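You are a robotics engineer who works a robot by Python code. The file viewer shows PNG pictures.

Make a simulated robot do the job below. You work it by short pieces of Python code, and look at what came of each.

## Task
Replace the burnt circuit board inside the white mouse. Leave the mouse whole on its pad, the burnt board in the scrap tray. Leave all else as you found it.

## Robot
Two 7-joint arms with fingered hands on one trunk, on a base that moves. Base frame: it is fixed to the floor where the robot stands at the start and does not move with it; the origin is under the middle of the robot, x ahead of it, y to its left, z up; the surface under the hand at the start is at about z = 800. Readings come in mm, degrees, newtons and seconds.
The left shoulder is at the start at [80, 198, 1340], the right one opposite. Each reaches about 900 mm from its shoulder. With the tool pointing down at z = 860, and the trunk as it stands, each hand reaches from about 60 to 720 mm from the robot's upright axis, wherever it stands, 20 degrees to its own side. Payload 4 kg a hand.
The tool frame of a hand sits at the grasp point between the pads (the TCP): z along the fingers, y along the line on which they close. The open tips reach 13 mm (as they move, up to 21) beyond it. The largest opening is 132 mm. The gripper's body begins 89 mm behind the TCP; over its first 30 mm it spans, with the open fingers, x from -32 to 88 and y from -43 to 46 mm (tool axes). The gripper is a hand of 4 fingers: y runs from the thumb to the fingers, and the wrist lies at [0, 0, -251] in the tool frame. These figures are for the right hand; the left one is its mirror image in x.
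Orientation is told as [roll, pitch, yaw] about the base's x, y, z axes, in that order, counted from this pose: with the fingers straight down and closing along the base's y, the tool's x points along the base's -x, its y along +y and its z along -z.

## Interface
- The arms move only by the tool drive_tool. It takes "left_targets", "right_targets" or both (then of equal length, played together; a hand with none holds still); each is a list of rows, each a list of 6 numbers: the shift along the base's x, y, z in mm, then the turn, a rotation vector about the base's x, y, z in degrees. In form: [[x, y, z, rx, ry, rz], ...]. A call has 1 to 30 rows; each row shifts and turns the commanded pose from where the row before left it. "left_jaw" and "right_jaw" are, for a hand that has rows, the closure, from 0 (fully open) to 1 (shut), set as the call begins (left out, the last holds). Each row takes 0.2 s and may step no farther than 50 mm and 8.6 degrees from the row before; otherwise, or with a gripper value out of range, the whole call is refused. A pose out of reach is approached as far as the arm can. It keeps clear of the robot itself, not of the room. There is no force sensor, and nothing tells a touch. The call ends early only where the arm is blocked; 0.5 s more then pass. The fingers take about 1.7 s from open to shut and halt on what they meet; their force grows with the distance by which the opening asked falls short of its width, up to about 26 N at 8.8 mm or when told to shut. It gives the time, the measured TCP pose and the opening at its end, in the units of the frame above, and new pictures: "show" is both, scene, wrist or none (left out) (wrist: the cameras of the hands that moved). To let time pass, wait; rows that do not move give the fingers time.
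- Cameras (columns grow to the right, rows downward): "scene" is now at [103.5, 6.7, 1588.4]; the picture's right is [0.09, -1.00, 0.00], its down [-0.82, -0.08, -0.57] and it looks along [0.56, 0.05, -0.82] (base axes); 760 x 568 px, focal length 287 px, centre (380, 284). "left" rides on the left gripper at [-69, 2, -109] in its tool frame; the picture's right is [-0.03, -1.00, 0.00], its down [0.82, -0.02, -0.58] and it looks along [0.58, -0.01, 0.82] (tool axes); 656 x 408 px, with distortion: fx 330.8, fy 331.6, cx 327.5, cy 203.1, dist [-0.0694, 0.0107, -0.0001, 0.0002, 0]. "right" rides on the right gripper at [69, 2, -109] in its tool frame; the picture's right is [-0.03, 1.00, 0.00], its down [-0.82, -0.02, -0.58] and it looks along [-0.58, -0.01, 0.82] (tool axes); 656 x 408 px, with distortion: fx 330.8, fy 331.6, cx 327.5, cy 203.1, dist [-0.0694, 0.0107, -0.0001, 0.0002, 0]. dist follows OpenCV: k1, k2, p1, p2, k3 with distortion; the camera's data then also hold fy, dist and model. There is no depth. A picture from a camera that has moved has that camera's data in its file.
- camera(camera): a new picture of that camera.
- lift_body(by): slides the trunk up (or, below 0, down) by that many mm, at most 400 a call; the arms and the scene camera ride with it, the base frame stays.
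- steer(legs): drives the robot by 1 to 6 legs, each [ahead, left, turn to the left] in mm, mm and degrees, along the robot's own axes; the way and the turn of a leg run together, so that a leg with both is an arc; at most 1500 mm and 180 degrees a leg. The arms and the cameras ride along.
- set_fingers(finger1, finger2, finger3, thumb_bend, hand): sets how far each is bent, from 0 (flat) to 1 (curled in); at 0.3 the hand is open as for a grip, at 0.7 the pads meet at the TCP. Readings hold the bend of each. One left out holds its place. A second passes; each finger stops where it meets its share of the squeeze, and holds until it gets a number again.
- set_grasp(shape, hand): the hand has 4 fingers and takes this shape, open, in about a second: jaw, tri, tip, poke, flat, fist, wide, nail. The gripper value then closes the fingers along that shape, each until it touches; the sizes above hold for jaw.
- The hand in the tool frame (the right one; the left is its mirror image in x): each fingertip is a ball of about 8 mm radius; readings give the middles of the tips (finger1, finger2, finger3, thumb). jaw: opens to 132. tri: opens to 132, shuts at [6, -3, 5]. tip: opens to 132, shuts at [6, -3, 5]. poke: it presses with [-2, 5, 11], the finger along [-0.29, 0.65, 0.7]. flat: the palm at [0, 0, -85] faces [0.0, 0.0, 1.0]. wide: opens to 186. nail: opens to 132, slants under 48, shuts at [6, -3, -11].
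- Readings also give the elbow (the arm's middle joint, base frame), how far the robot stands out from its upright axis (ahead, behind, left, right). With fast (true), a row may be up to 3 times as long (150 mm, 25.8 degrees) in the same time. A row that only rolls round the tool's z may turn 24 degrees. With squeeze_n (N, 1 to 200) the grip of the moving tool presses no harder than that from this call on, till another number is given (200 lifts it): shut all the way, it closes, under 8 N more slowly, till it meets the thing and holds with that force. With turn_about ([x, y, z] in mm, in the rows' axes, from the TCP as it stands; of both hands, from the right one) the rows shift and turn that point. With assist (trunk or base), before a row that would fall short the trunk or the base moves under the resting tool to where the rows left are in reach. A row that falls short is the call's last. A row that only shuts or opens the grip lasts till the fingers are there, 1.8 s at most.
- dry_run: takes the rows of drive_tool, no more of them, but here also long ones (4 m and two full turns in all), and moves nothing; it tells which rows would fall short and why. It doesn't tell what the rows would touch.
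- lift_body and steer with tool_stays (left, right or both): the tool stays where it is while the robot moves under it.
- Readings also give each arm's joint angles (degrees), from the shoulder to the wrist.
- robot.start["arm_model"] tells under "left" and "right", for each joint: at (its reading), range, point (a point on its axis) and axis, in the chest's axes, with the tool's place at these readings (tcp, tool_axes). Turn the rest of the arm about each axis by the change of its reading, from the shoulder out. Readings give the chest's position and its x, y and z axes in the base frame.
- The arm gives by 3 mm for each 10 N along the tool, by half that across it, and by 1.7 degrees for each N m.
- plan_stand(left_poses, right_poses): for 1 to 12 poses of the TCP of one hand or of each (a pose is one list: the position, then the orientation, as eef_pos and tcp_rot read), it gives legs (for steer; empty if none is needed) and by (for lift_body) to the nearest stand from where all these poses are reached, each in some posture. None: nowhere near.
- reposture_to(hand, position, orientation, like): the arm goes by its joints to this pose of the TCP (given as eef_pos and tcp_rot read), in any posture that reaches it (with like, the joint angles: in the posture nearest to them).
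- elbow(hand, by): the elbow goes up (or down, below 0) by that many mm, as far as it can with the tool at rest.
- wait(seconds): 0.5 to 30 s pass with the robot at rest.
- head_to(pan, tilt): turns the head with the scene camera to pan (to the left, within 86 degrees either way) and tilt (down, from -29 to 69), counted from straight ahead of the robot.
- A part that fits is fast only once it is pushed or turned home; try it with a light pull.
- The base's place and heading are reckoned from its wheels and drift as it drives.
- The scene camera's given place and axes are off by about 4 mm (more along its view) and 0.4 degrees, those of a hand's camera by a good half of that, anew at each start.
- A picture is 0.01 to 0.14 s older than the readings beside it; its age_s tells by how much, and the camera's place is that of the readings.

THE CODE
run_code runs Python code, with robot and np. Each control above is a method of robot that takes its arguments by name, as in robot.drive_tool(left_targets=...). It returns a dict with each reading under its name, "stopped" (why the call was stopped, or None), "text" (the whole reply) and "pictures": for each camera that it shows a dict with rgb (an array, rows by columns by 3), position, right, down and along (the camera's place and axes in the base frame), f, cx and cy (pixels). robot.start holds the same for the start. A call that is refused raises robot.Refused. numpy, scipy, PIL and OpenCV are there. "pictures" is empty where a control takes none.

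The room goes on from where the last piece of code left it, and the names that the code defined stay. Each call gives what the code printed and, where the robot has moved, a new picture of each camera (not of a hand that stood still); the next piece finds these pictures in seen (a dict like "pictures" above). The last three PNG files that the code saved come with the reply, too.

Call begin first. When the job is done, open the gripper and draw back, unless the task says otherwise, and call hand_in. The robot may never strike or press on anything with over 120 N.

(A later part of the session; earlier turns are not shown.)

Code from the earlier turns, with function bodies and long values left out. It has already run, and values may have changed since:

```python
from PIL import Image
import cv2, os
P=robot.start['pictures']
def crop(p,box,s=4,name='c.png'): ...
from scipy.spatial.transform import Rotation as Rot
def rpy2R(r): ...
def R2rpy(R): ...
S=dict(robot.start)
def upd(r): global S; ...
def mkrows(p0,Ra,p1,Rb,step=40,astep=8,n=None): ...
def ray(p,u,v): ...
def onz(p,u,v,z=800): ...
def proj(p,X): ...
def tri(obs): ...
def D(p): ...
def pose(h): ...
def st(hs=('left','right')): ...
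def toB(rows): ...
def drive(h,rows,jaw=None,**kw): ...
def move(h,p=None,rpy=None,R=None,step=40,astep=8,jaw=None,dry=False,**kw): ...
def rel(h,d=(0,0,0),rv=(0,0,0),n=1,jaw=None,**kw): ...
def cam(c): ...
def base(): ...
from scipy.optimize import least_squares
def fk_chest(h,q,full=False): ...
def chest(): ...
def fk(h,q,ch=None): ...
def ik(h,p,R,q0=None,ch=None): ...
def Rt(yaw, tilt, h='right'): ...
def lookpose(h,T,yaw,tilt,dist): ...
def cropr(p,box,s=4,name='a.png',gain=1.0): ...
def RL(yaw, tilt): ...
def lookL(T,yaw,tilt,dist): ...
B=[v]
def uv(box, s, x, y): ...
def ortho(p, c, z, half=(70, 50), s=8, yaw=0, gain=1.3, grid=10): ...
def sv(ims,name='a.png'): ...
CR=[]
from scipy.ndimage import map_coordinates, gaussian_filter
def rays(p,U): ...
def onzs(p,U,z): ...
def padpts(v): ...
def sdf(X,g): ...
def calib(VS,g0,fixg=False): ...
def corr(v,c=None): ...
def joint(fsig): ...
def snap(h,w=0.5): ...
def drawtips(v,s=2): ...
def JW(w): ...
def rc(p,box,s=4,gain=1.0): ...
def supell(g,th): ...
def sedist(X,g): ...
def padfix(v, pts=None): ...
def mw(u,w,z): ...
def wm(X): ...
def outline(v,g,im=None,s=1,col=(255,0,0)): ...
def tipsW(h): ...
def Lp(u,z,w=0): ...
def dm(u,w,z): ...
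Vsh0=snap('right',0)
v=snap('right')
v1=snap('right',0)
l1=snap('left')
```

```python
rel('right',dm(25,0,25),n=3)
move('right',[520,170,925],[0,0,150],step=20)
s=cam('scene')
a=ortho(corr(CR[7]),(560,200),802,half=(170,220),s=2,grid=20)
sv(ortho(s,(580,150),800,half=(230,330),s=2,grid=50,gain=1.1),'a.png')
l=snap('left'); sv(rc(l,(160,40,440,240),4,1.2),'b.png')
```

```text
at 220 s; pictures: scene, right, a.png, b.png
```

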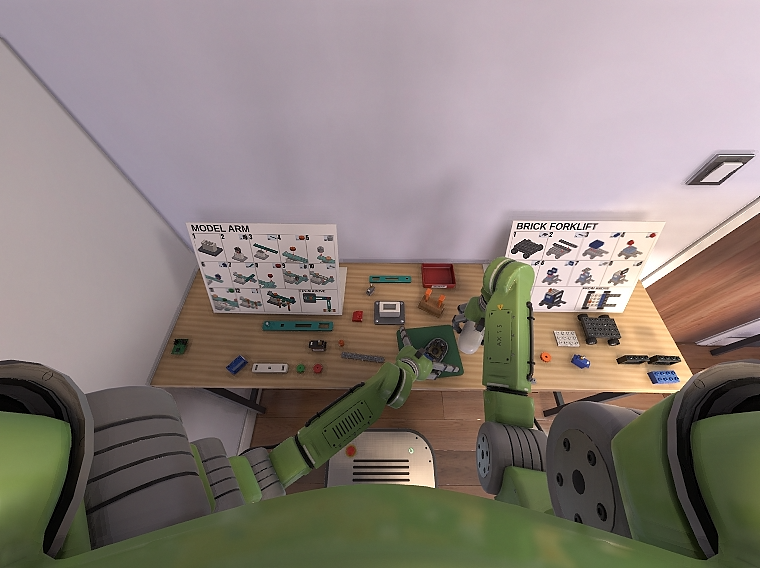

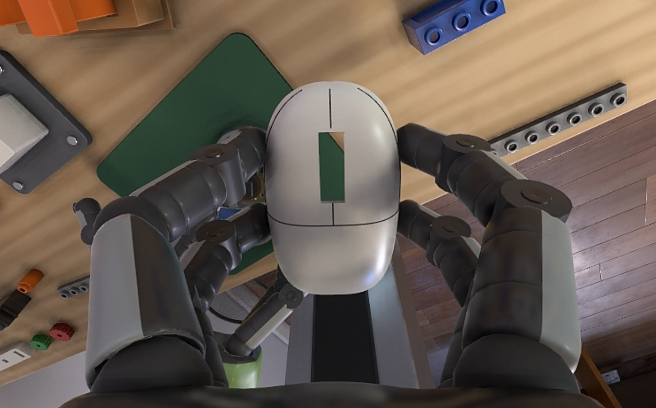

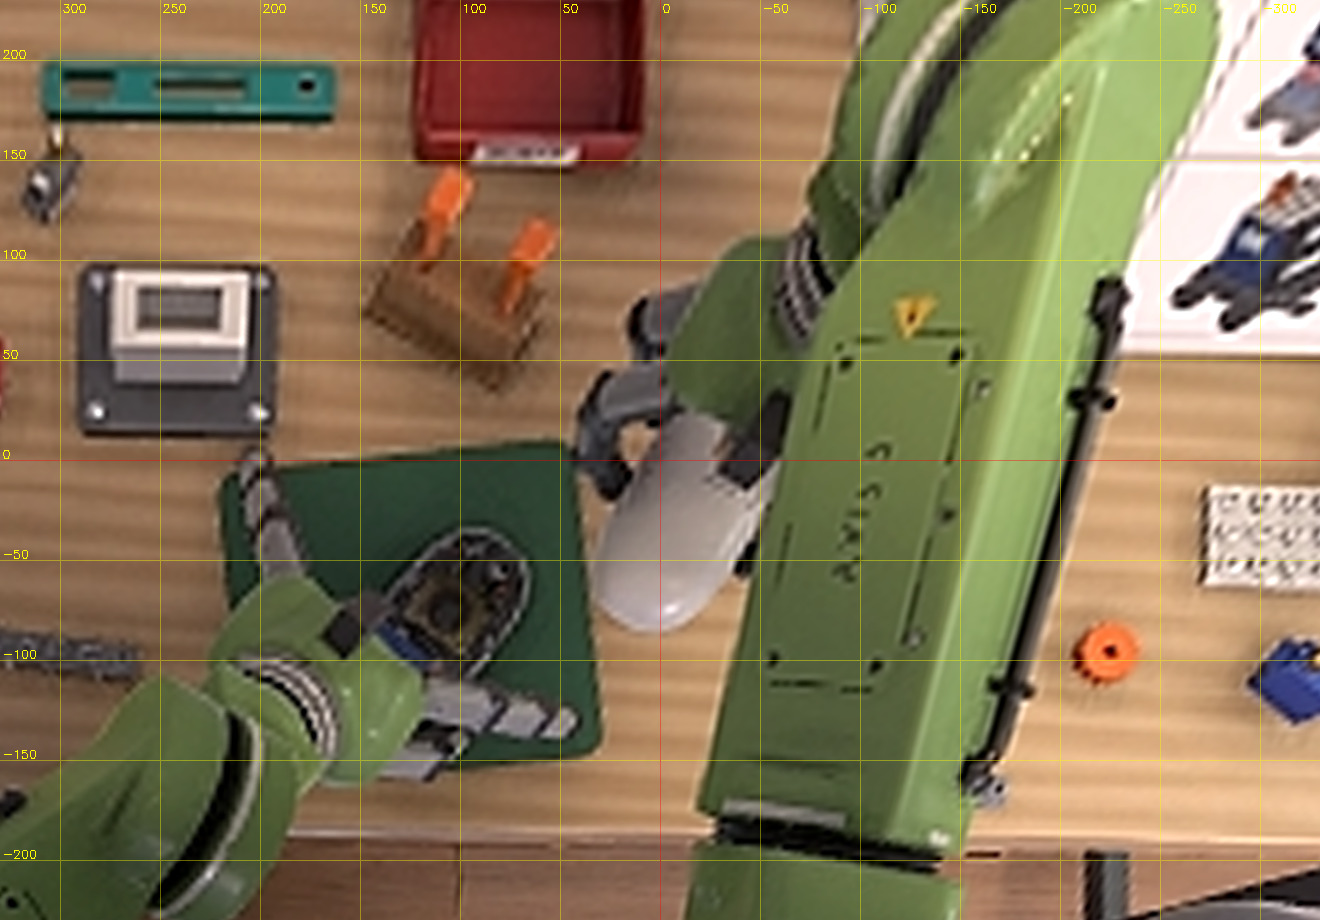

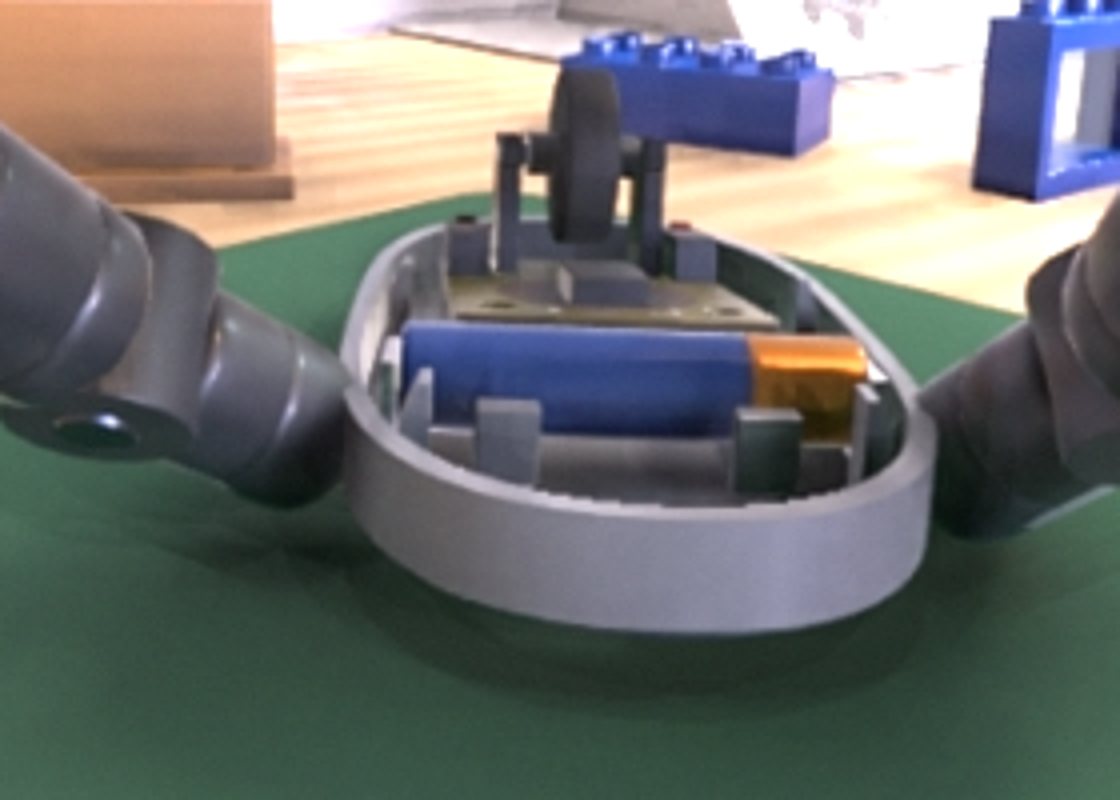

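```python
move('right',mw(55,-5,915),R=Rt(140,28),step=20,astep=6); st('right')
l=snap('left'); sv(rc(l,(230,220,430,390),6,1.2),'b.png')
sv([ortho(corr(CR[7]),(520,80),803,half=(130,130),s=2.5,grid=20),ortho(D(P['scene']),(520,80),803,half=(130,130),s=2.5,grid=20)],'a.png')
```

```text
right [540.4 240.2 916. ] [ -0.2 -28.1 140.3] w 48.7 j [7.9, -9.0, 64.0, 36.8, 130.4, 154.3, -120.2]
at 222 s; pictures: scene, right, b.png, a.png
```

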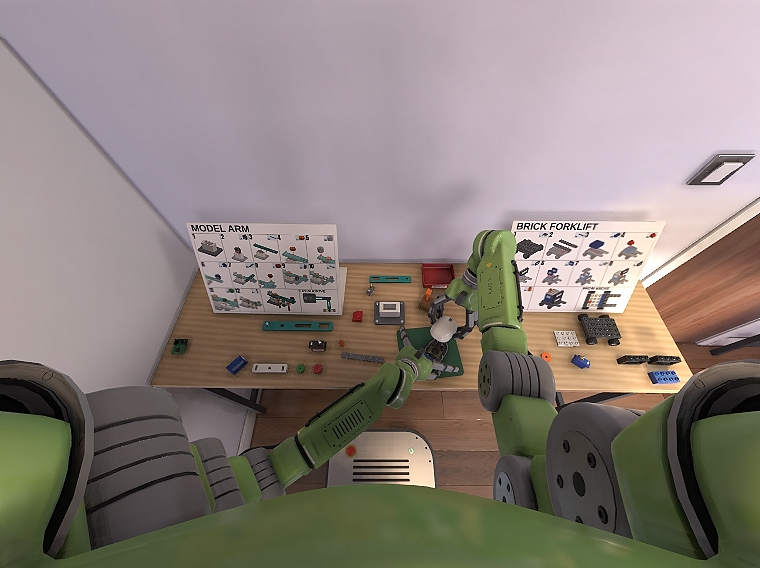

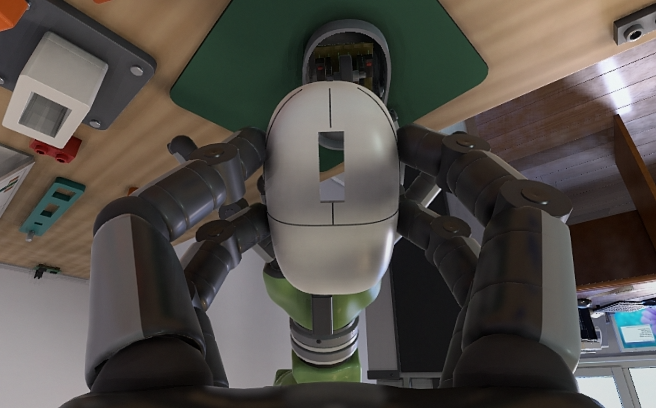

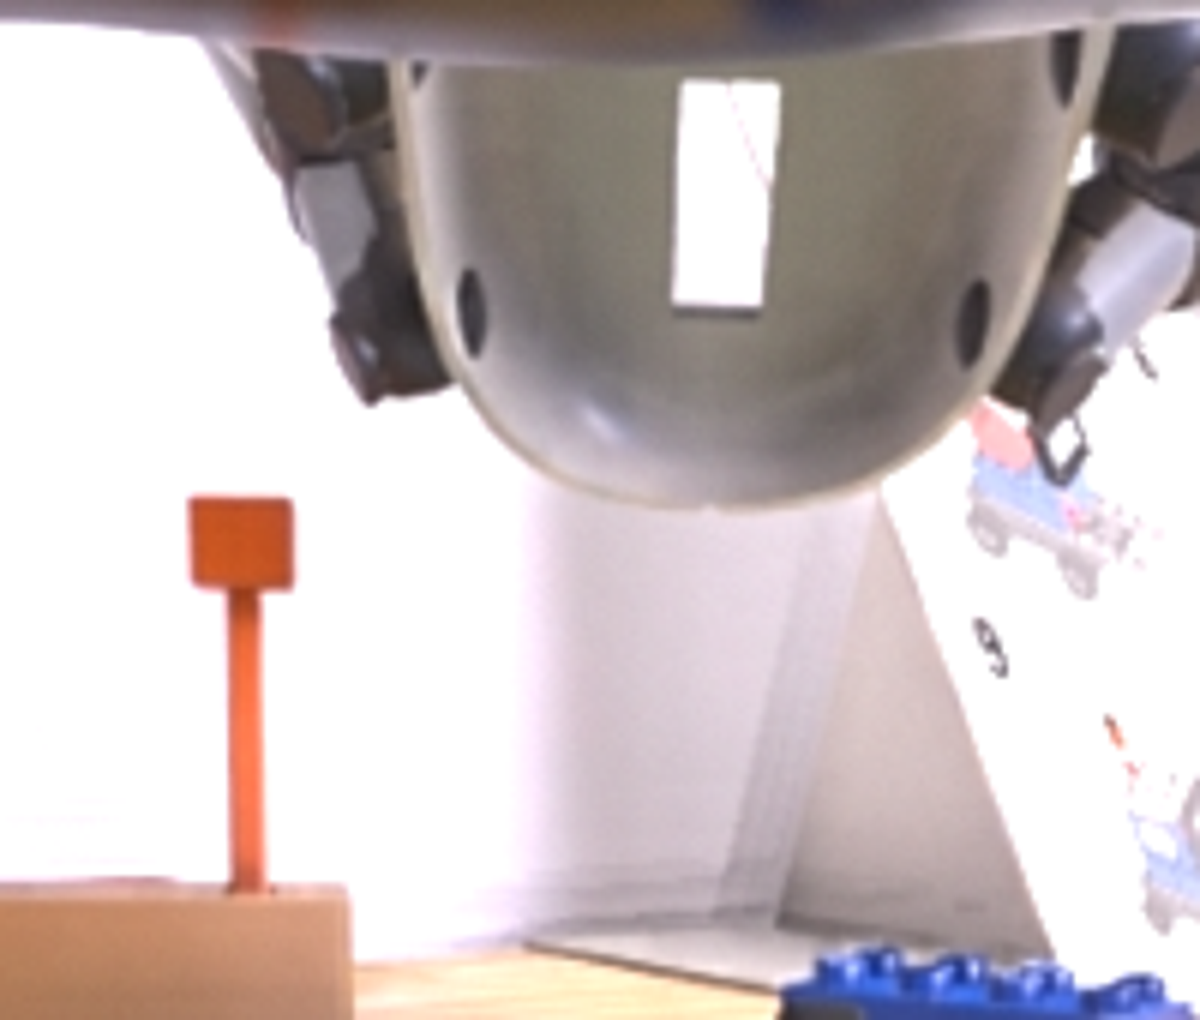

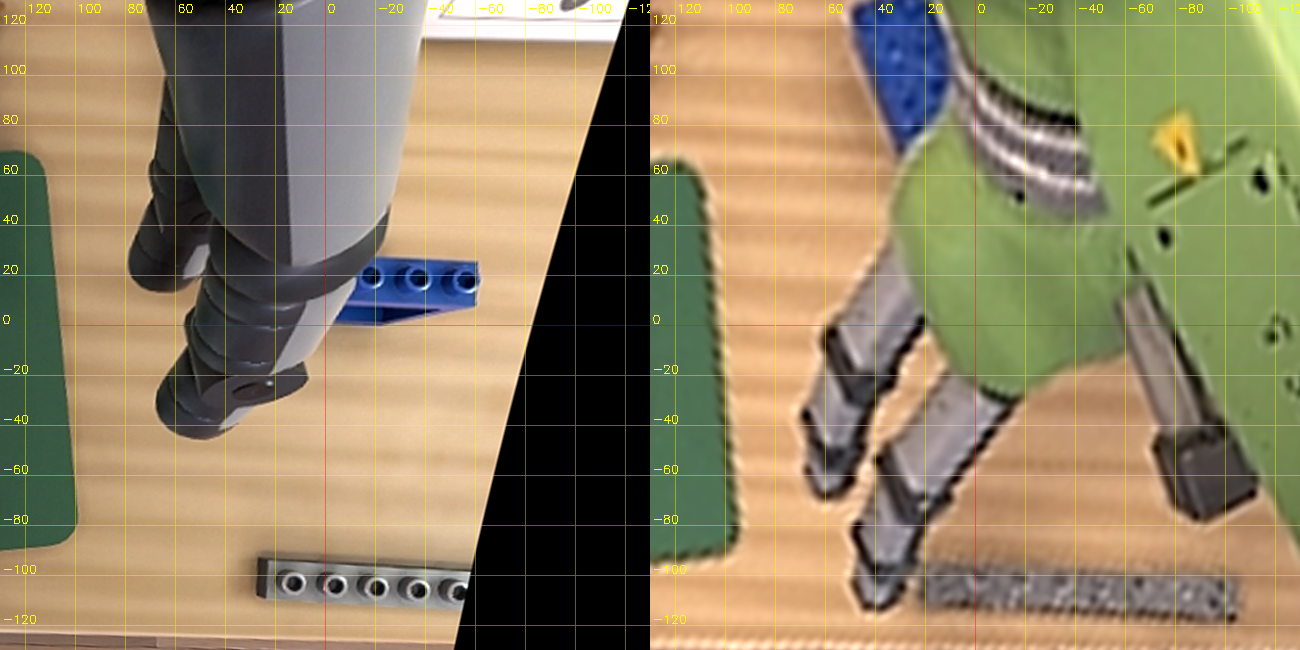

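```python
move('right',[520,170,925],[0,0,160],step=20,astep=6)
print(S['left_bend'],S['left_fingertips'])
rel('left',[0,0,0],squeeze_n=1); upd(robot.wait(seconds=1)); print(S['left_bend'],wm(tipsW('left'))[[0,3]])
l0=snap('left',0)
upd(robot.set_fingers(finger1=0.36,thumb_bend=0.42,hand='left')); upd(robot.wait(seconds=0.5)); print(S['left_bend'],wm(tipsW('left'))[[0,3]])
l=snap('left'); sv([rc(l0,(160,40,440,240),2.6,1.2),rc(l,(160,40,440,240),2.6,1.2)])
```

```text
[0.44, 0.1, 0.1, 0.68] [[-17.8, 51.3, 8.1], [17.8, 93.2, -4.3], [18.4, -94.6, -4.9], [-17.1, -14.9, 6.5]]
[0.43, 0.1, 0.1, 0.68] [[-22.7 -50.8 811.7]
 [-22.4  16.9 813.4]]
[0.41, 0.1, 0.1, 0.38] [[-22.8 -53.9 811.9]
 [-22.4  21.6 813. ]]
at 228 s; pictures: scene, right, left, a.png
```

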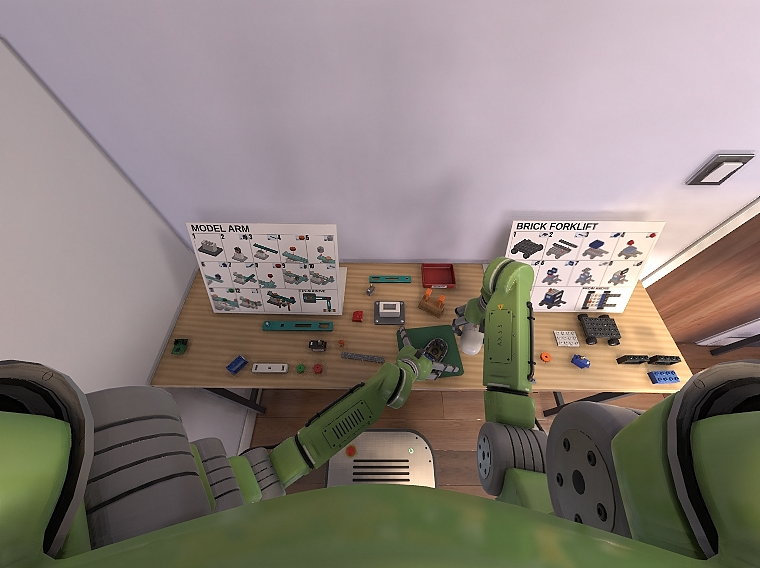

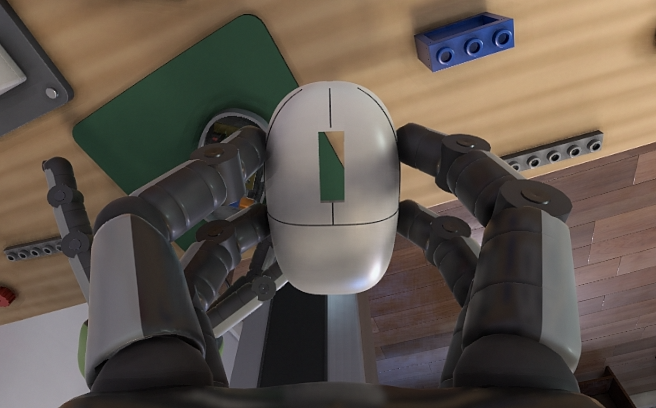

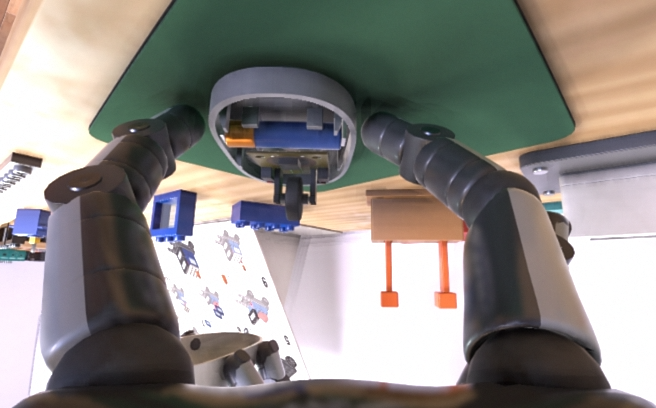

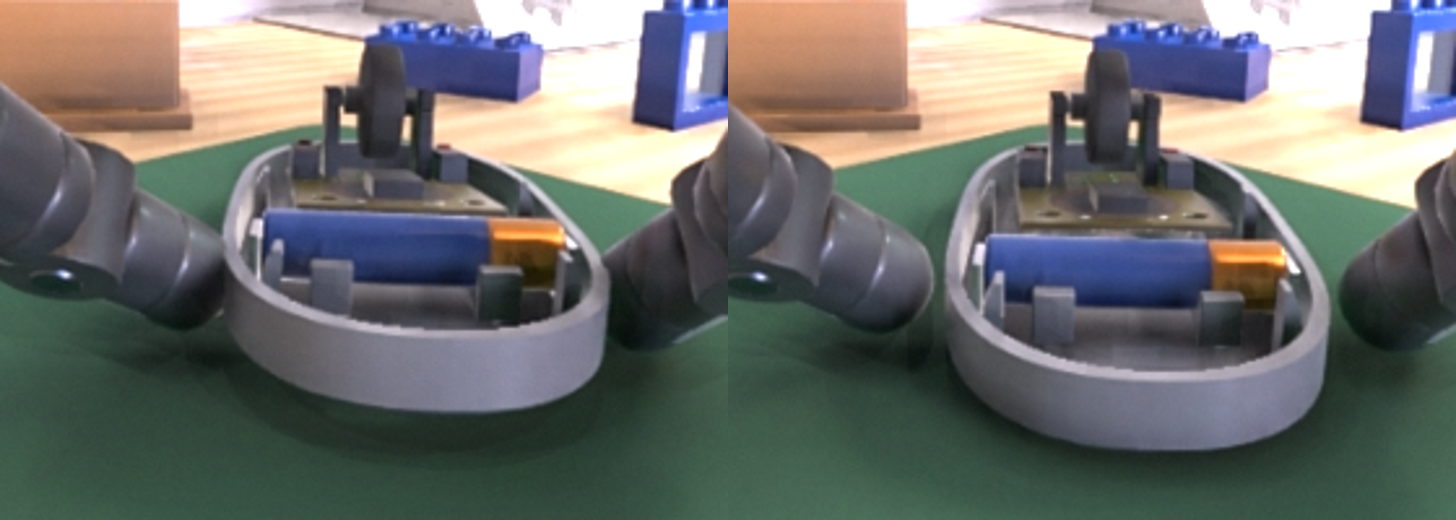

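```python
rel('left',dm(0,0,3),squeeze_n=200)
upd(robot.set_fingers(finger1=0.33,thumb_bend=0.38,hand='left'))
rel('left',dm(-10,0,30),n=3); rel('left',dm(-25,0,40),n=3)
upd(robot.set_grasp(shape='jaw',hand='left'))
move('left',[455,400,915],R=RL(-45,20),step=25,astep=6)
PK=np.array([471.,142.])
move('right',[PK[0]+12,PK[1],880],[0,0,180],step=20,astep=6)
move('right',[PK[0]+12,PK[1],835],[0,0,180],step=12)
v=snap('right'); st()
```

```text
left [457.3 401.9 914.6] [  0.2  20.1 135.4] w 131.7 j [-38.5, -21.6, 15.2, 118.0, 145.7, 111.8, 48.2]
right [482.8 141.4 835.7] [  -0.1   -0.1 -179.9] w 48.4 j [15.9, -37.4, 59.3, 68.4, 144.6, 109.8, -141.9]
at 237 s; pictures: scene, right, left
```

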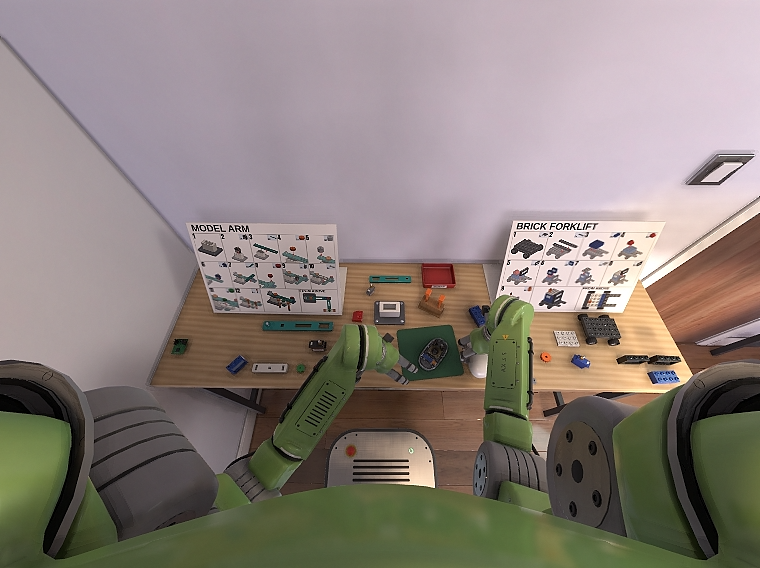

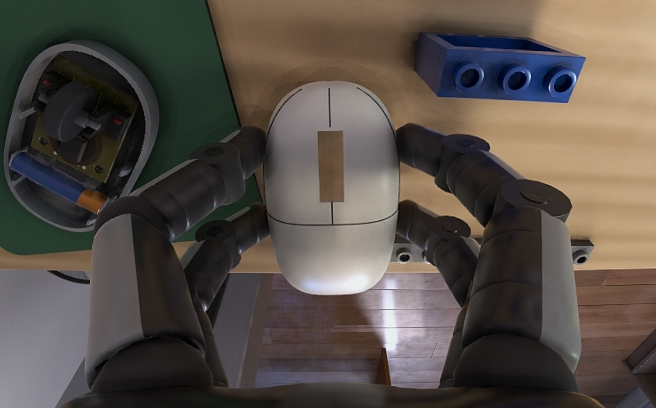

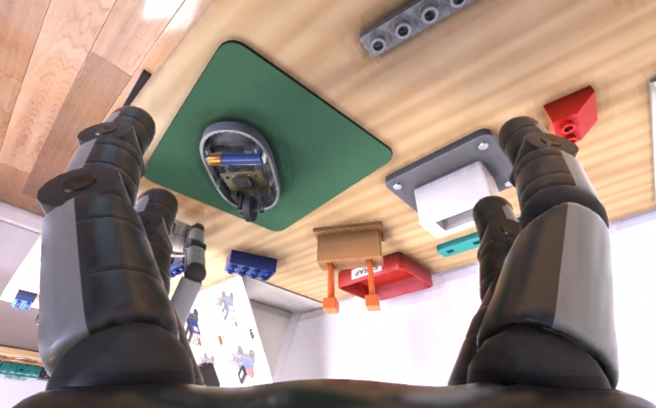

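```python
rel('right',[0,-2,-14],n=3); upd(robot.wait(seconds=0.5)); st('right')
z=pose('right')[0][2]; rel('right',[0,0,815.6-z],n=3); upd(robot.wait(seconds=0.5)); st('right')
Vpk0=snap('right',0)
rel('right',jaw=JW(63),squeeze_n=8); upd(robot.wait(seconds=0.5)); print(S['right_fingertips'])
rel('right',[0,0,12],n=3); rel('right',[0,0,60],n=3)
v=snap('right')
```

```text
right [483.  139.8 821.2] [  -0.1   -0.1 -179.9] w 48.4 j [16.2, -36.0, 57.0, 67.3, 146.0, 107.0, -140.8]
right [482.6 142.  815.9] [  -0.1   -0.1 -179.9] w 48.5 j [16.0, -35.4, 56.2, 66.8, 146.5, 106.0, -140.1]
[[17.3, 39.4, 4.2], [-18.2, 40.4, 4.6], [-17.7, -38.9, 4.8], [19.2, -39.3, 5.9]]
at 245 s; pictures: scene, right
```

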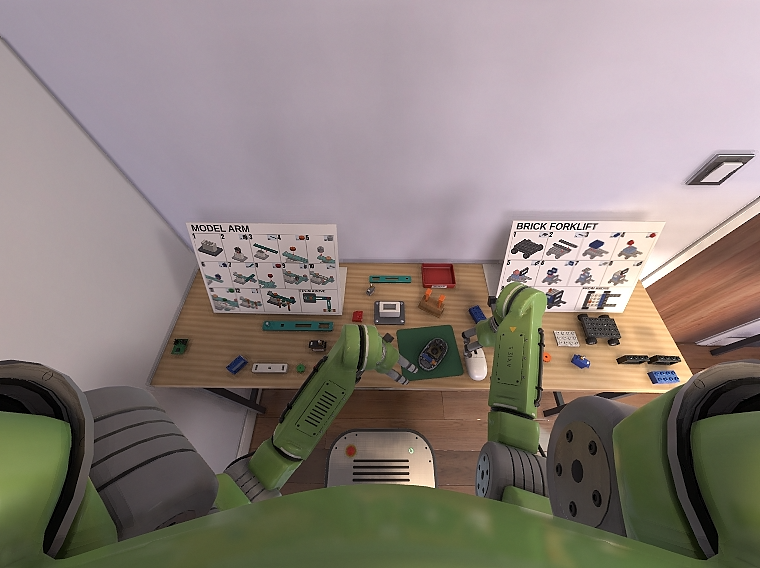

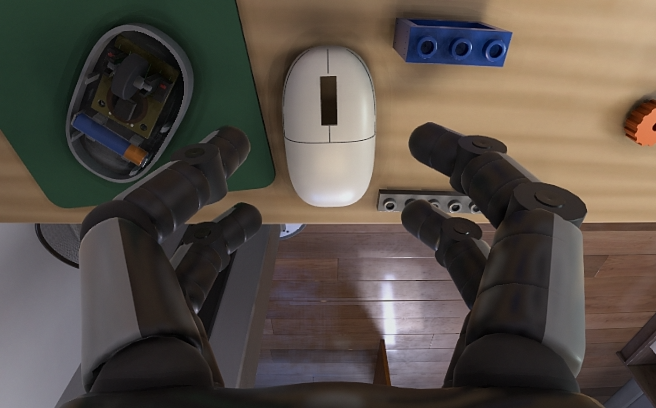

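```python
move('left',[450,470,930],R=RL(-45,15),step=25,astep=6)
BC=mw(3,-17,812); print(BC)
I=[]
move('right',[500,220,915],[0,0,150],jaw=0)
for yaw,tilt,dist in [(143,-15,175),(53,-5,170),(53,15,170),(-37,0,170),(-37,-30,165)]:
    p,R=lookpose('right',BC+[0,0,10],yaw,tilt,dist); q,e=ik('right',p,R)
    print(yaw,tilt,p,q,round(e,1))
    if e>1: continue
    move('right',p+[0,0,25] if p[2]<880 else p,R=R); move('right',p,R=R); I.append(padfix(snap('right')))
    move('right',p+[0,0,25],R=R)
def ccrop(v,X,hw=85,hh=85,s=4,gain=1.8):
    u,w=proj(v,X)[0]; u,w=int(u),int(w); return rc(v,(u-hw,w-hh,u+hw,w+hh),s,gain)
sv([ccrop(v,BC,90,115,4) for v in (I[0],I[3])],'a.png'); sv(np.vstack([ccrop(v,BC+[0,0,5],120,70,5) for v in (I[1],I[2])]),'b.png'); sv(ccrop(I[4],BC,90,115,5),'c.png')
```

```text
[493.1 262.7 812. ]
STOPPED: stopped in row 2 (right hand): the arm was blocked (arm near the robot's body); the commanded pose is now the measured one
!! stopped in row 2 (right hand): the arm was blocked (arm near the robot's body); the commanded pose is now the measured one
143 -15 [511.2 249.4 863.7] [-13.8 -39.7  52.2  83.  135.9 103.9 -72.3] 0.0
STOPPED: stopped in row 2 (right hand): the arm was blocked (arm near the robot's body); the commanded pose is now the measured one
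!! stopped in row 2 (right hand): the arm was blocked (arm near the robot's body); the commanded pose is now the measured one
STOPPED: stopped in row 2 (right hand): the arm was blocked (arm near the robot's body); the commanded pose is now the measured one
!! stopped in row 2 (right hand): the arm was blocked (arm near the robot's body); the commanded pose is now the measured one
STOPPED: stopped in row 2 (right hand): the arm was blocked (arm near the robot's body); the commanded pose is now the measured one
!! stopped in row 2 (right hand): the arm was blocked (arm near the robot's body); the commanded pose is now the measured one
53 -5 [477.2 241.1 854.9] [ -6.6 -29.6  42.5  85.7 130.7 127.8  -3.1] 0.0
53 15 [471.4 233.4 843.7] [ 10.2 -35.   33.4  98.1 158.3 109.2  -8. ] 0.0
-37 0 [469.3 280.3 852.4] [-11.6 -23.7  25.8 100.3 134.1 128.3  92.2] 0.0
-37 -30 [484.9 268.5 858.1] [  4.4 -10.8  42.1  60.2 128.4 158.1  57.5] 0.0
at 266 s; pictures: scene, right, left, a.png, b.png, c.png
```

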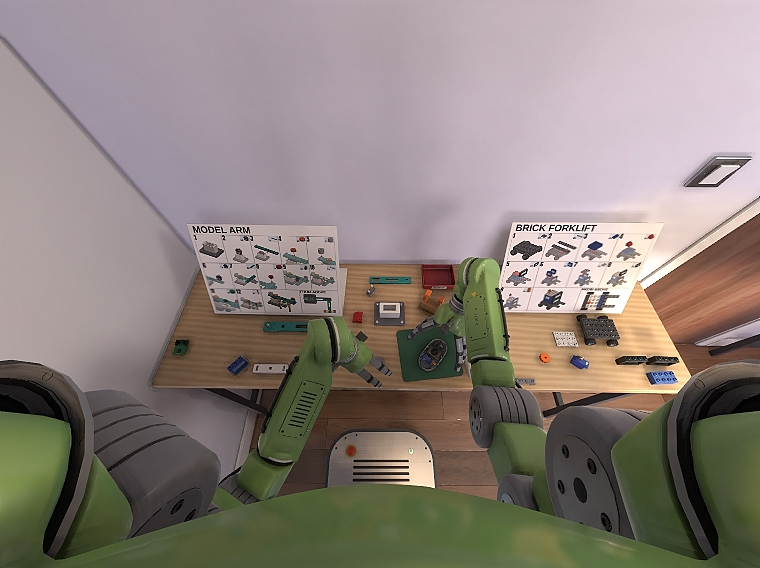

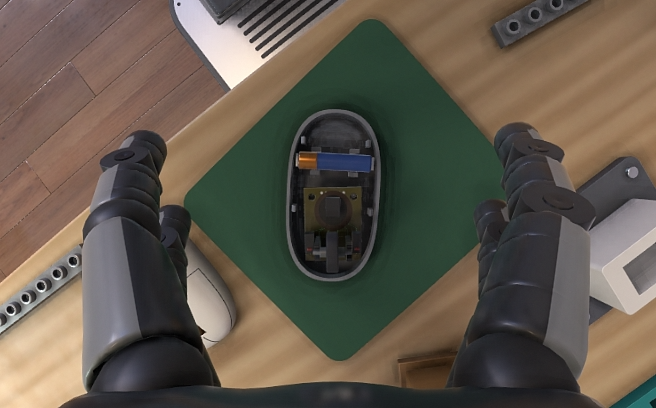

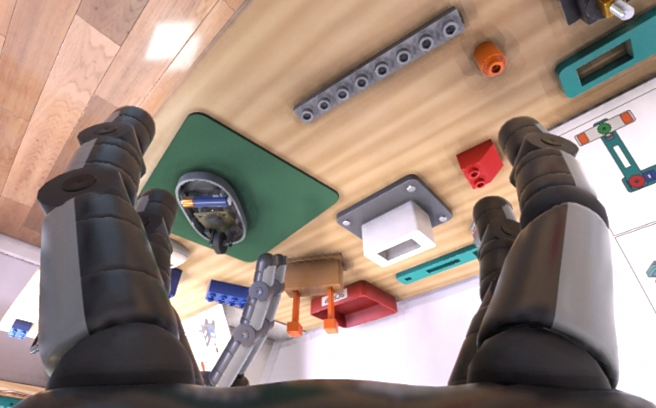

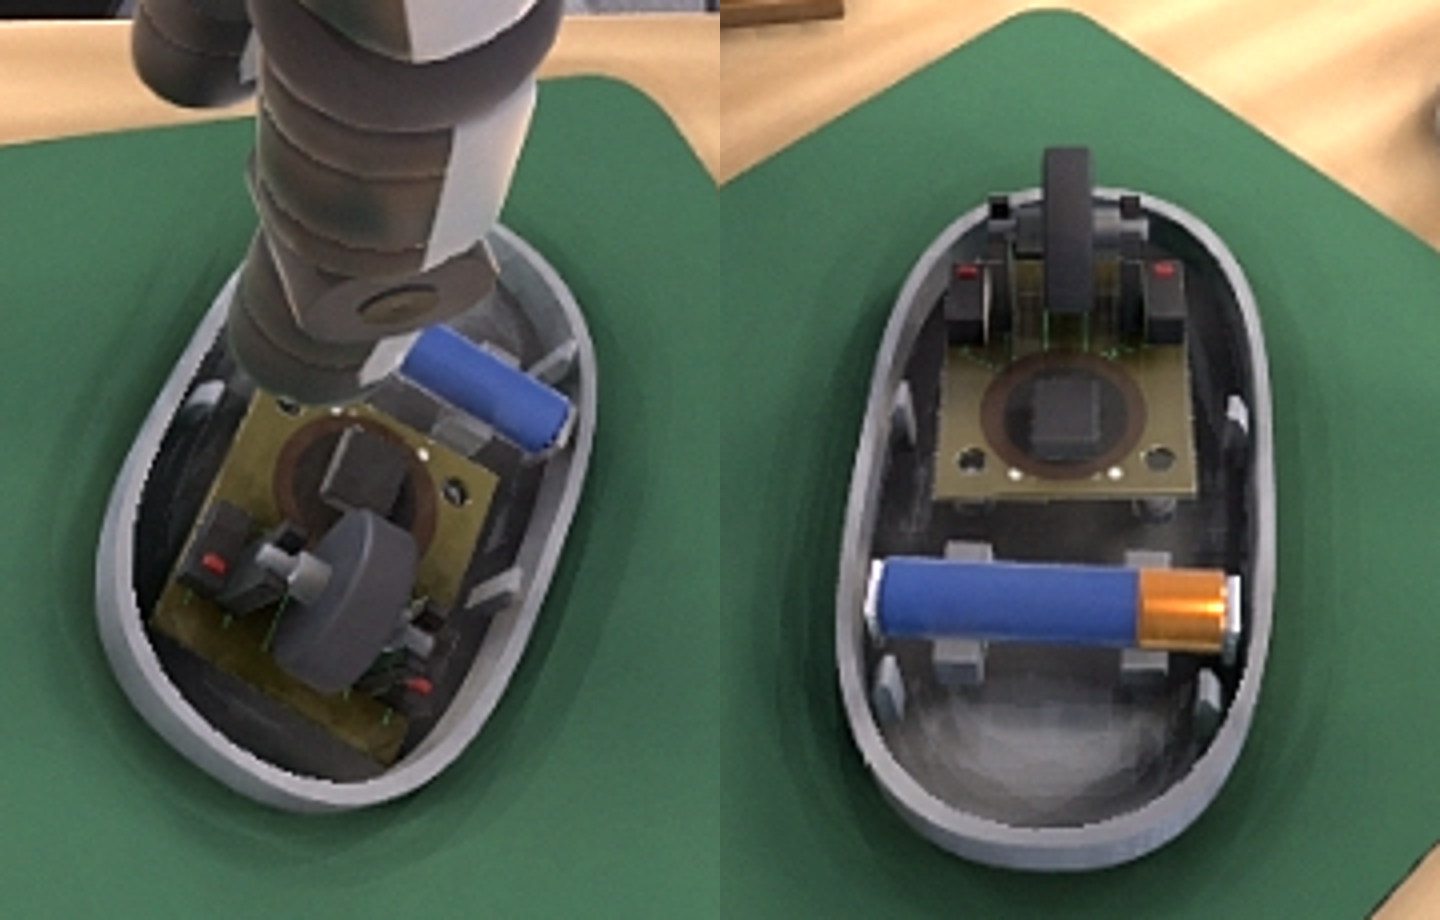

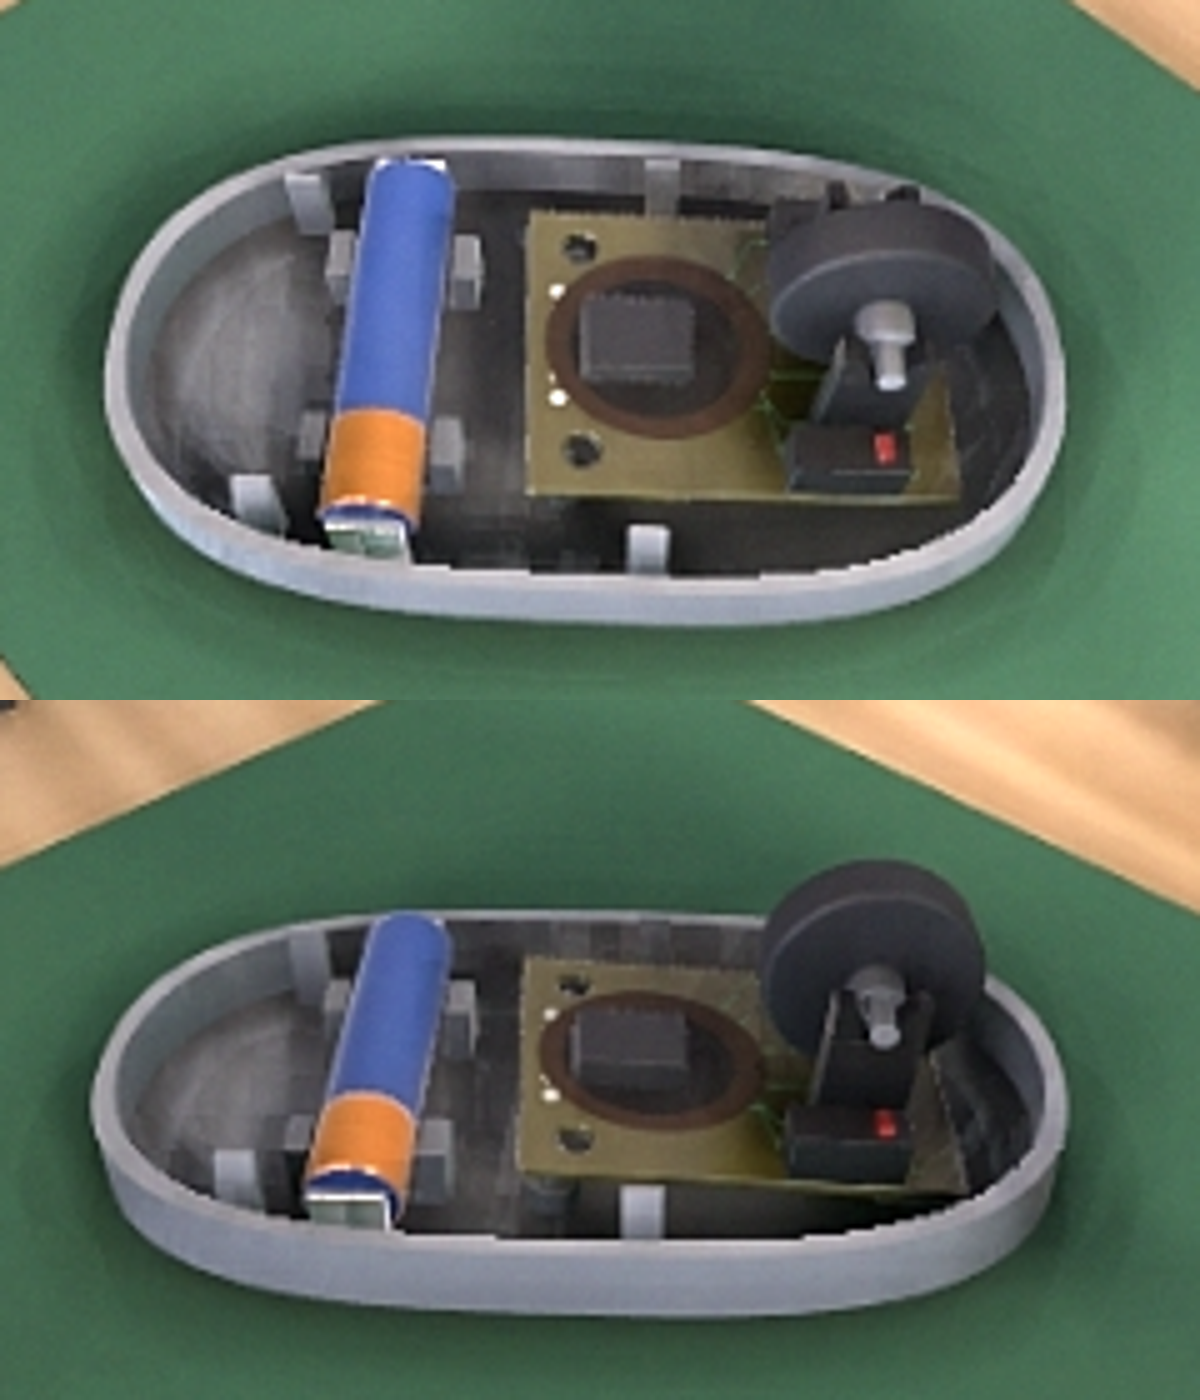

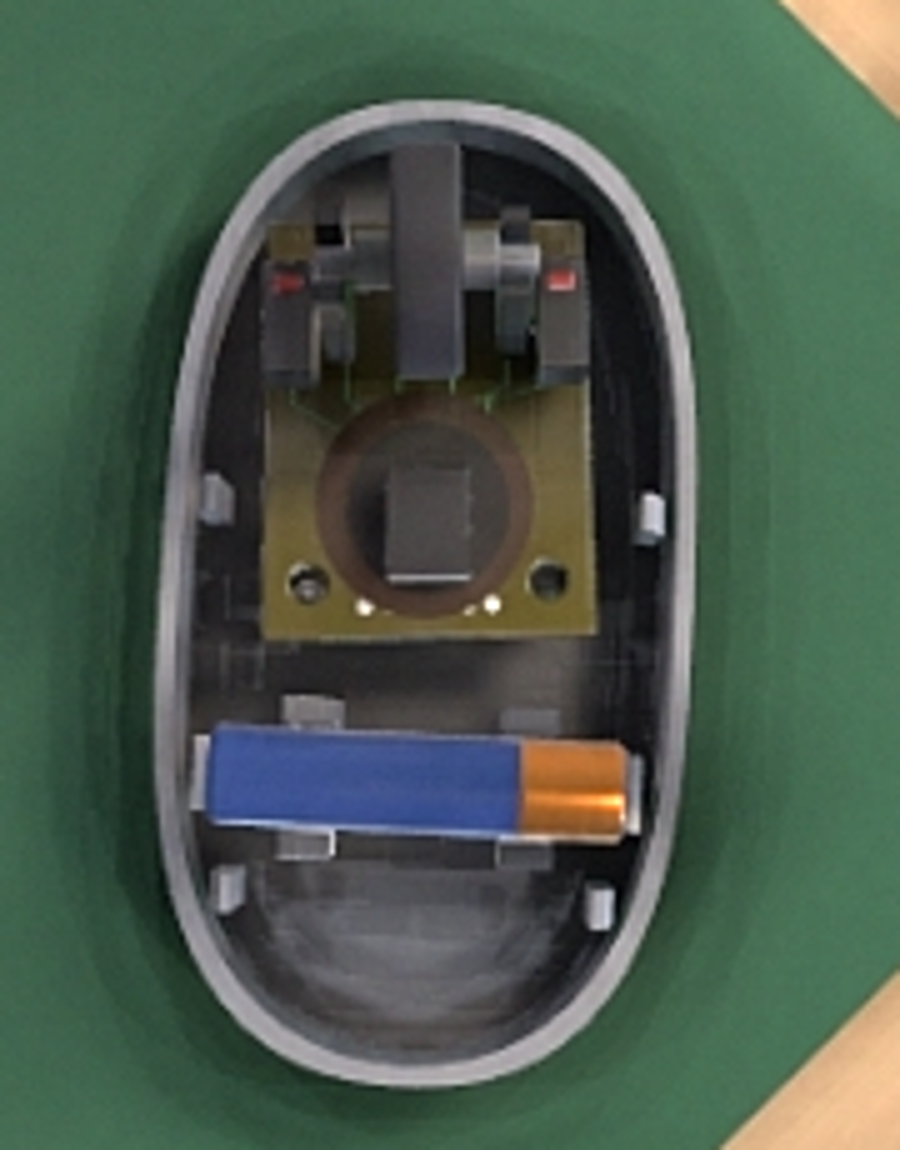

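```python
class Stop(Exception): pass
def drive(h,rows,jaw=None,**kw):
    rows=toB(rows); r=None
    for i in range(0,len(rows),30):
        a={h+'_targets':rows[i:i+30]}
        if jaw is not None: a[h+'_jaw']=jaw
        r=upd(robot.drive_tool(**a,**kw))
        bad=[l for l in r['text'].split('\n') if 'out of reach' in l]
        if r.get('stopped') or bad:
            st(h); raise Stop(str(r.get('stopped'))+str(bad))
    return r
def outer_pts(v,g,z=813,rng=4):
    # boundary between the grey rim and the green pad, where the rim's top edge is the silhouette (far side)
    th=np.linspace(0,2*np.pi,120,endpoint=False); g=np.array(g,float).copy(); g[6]=z; X=supell(g,th); im=v['rgb'].astype(float); top=[];bot=[]
    for i,x in enumerate(X):
        t=X[(i+1)%120]-X[i-1]; n=np.array([t[1],-t[0],0]); n/=np.linalg.norm(n); d=v['position']-x; d/=np.linalg.norm(d)
        near=n@d>0
        xx=x.copy()
        if near: xx[2]=z-8.65
        s=np.arange(-rng,rng+.01,0.1); U=proj(v,xx+s[:,None]*n)
        if U.min()<2 or U[:,0].max()>653 or U[:,1].max()>405: continue
        col=np.stack([map_coordinates(im[...,k],U[:,::-1].T,order=1) for k in range(3)],1)
        if not (col[-1,1]>col[-1,0]*1.2 and col[-1,1]>col[-1,2]*1.05): continue
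        gr=np.gradient(col[:,2]+col[:,0]); 
        gi=(col[:,1]-col[:,0])/(col.sum(1)+1)*3; k=np.where(gi<0.1)[0]
        if not len(k): continue
        k=k.max(); lo,hi=max(k-8,0),min(k+8,len(s)); j=lo+np.argmin(gr[lo:hi])
        if -gr[j]<1.0: continue
        (bot if near else top).append(U[j])
    return np.array(top).reshape(-1,2),np.array(bot).reshape(-1,2)
def fitbase(VS,g0,free_z=False,verbose=True):
    g=np.r_[g0[:3],53.7,29.1,2.76,813.]
    for it,rng in enumerate((6,3)):
        E=[outer_pts(v,g,g[6],rng) for v in VS]
        def f(x):
            gg=g.copy(); gg[:3]=x[:3]; z=x[3] if free_z else 813
            r=[]
            for v,(t,b) in zip(VS,E):
                if len(t): r.append(sedist(onzs(v,t,z),gg))
                if len(b): r.append(sedist(onzs(v,b,z-8.65),gg))
            return np.concatenate(r)
        s=least_squares(f,np.r_[g[:3],813],loss='soft_l1',f_scale=0.2); g[:3]=s.x[:3]
        if free_z: g[6]=s.x[3]
    if verbose: print('base',np.round(g[[0,1,2,6]],2).tolist(),'n',len(s.fun),'med',round(float(np.median(np.abs(s.fun))),2))
    return g
for v in I: print(v['fix']); fitbase([v],[493,262.7,-38])
G=fitbase(I,[493,262.7,-38],True); G=fitbase(I,[493,262.7,-38])
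MC=G[:2].copy(); MY=G[2]
def ucc(v,X,hw,hh,s,x,y):
    u,w=proj(v,X)[0]; u,w=int(u),int(w); return uv((u-hw,w-hh,u+hw,w+hh),s,x,y)
def ob(i,x,y):
    if i==0: return (I[0],*ucc(I[0],BC,90,115,4,x,y))
    if i==3: return (I[3],*ucc(I[3],BC,90,115,4,x-720,y))
    if i==1: return (I[1],*ucc(I[1],BC+[0,0,5],120,70,5,x,y))
    if i==2: return (I[2],*ucc(I[2],BC+[0,0,5],120,70,5,x,y-700))
    if i==4: return (I[4],*ucc(I[4],BC,90,115,5,x,y))
F={'holeL':[(0,456,492),(3,972,459),(1,579,247),(2,574,984),(4,308,583)],'holeR':[(3,1159,458),(1,581,451),(2,575,1138),(4,547,580)],
'rearL':[(0,501,476),(3,934,497),(1,529,211),(2,526,961),(4,265,638)],'rearR':[(3,1196,494),(1,527,494),(2,520,1172),(4,597,633)],
'frontR':[(0,152,622),(1,960,499),(2,968,1195),(4,584,221)],'redR':[(0,213,561),(3,1164,269),(1,884,446),(2,885,1122),(4,561,277)],'redL':[(0,419,685),(3,967,271),(4,288,280)],
'axleR':[(1,892,381),(2,883,1035),(4,541,262),(3,1147,227)]}
for k,o in F.items():
    X,res=tri([ob(*a) for a in o]); print(k,wm(X),np.abs(res).max())
```

```text
[-0.9  0.7 -0.4 -0.   0.1 -0. ]
base [492.91, 264.38, -41.52, 813.0] n 97 med 0.15
[ 1.2 -0.5 -0.1  0.  -0.   0.1]
base [493.01, 264.88, -41.15, 813.0] n 119 med 0.17
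[ 0.7  0.  -0.7 -0.  -0.1  0. ]
base [492.61, 265.1, -41.05, 813.0] n 105 med 0.18
[ 0.2 -0.9  0.1 -0.   0.   0. ]
base [493.16, 264.86, -41.18, 813.0] n 115 med 0.16
[-0.4  0.4  0.7  0.  -0.   0. ]
base [493.07, 264.89, -41.1, 813.0] n 120 med 0.11
base [492.97, 264.86, -41.18, 812.96] n 555 med 0.2
base [492.96, 264.85, -41.18, 813.0] n 555 med 0.19
holeL [ -1.2  12.8 814.1] 0.8
holeR [  0.4 -13.  813.9] 0.7
rearL [ -7.4  17.3 814.2] 0.5
rearR [ -5.1 -18.4 813.9] 0.5
frontR [ 42.1 -15.3 809.1] 0.9
redR [ 32.7 -13.  817.1] 1.4
redL [ 31.3  16.7 816.8] 0.4
axleR [ 31.8 -10.1 826.7] 1.2
at 266 s; pictures: none, as the robot has not moved
```

```python
def Rz(a): return Rot.from_euler('z',a,degrees=True).as_matrix()
def circ(c,ax,r,n=60):
    ax=np.array(ax,float)/np.linalg.norm(ax); a=np.cross(ax,[0.3,0.1,1]); a/=np.linalg.norm(a); b=np.cross(ax,a); t=np.linspace(0,2*np.pi,n)[:,None]
    return np.array(c)+r*(np.cos(t)*a+np.sin(t)*b)
def overlay(v,lines,X,hw=45,hh=45,s=8,gain=2.0,col=(255,255,0),rot=True):
    u,w=proj(v,X)[0]; u,w=int(u),int(w)
    im=np.array(Image.fromarray(np.clip(v['rgb']*gain,0,255).astype(np.uint8)).crop((u-hw,w-hh,u+hw,w+hh)).resize((int(2*hw*s),int(2*hh*s)),Image.BICUBIC))
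    for L in lines:
        U=(proj(v,L)-[u-hw,w-hh]+0.5)*s-0.5; cv2.polylines(im,[np.round(U*16).astype(np.int32)],False,col,1,cv2.LINE_AA,4)
    return im[::-1,::-1].copy() if rot else im
def wheel_lines(c,ax,r=12,hw=3.4):
    ax=np.array(ax)/np.linalg.norm(ax)
    return [circ(c+ax*hw,ax,r),circ(c-ax*hw,ax,r),circ(c+ax*11.3,ax,1.5),circ(c-ax*11.3,ax,1.5)]
WC=mw(31.1,1.3,826.8); WA=Rz(MY+3.8)@[0,1,0]
sv(np.vstack([np.hstack([overlay(I[i],wheel_lines(WC,WA),WC,40,40,6) for i in (0,1,2)]),np.hstack([overlay(I[i],wheel_lines(WC,WA),WC,40,40,6) for i in (3,4,4)])]))
b1=dict(B[1]); b1['h']='left'; b1=corr(b1); b0=dict(B[0]); b0['h']='left'; b0=corr(b0)
crop(B[0],(450,40,656,140),6,'b.png')
```

```text
at 266 s; pictures: a.png, b.png
```

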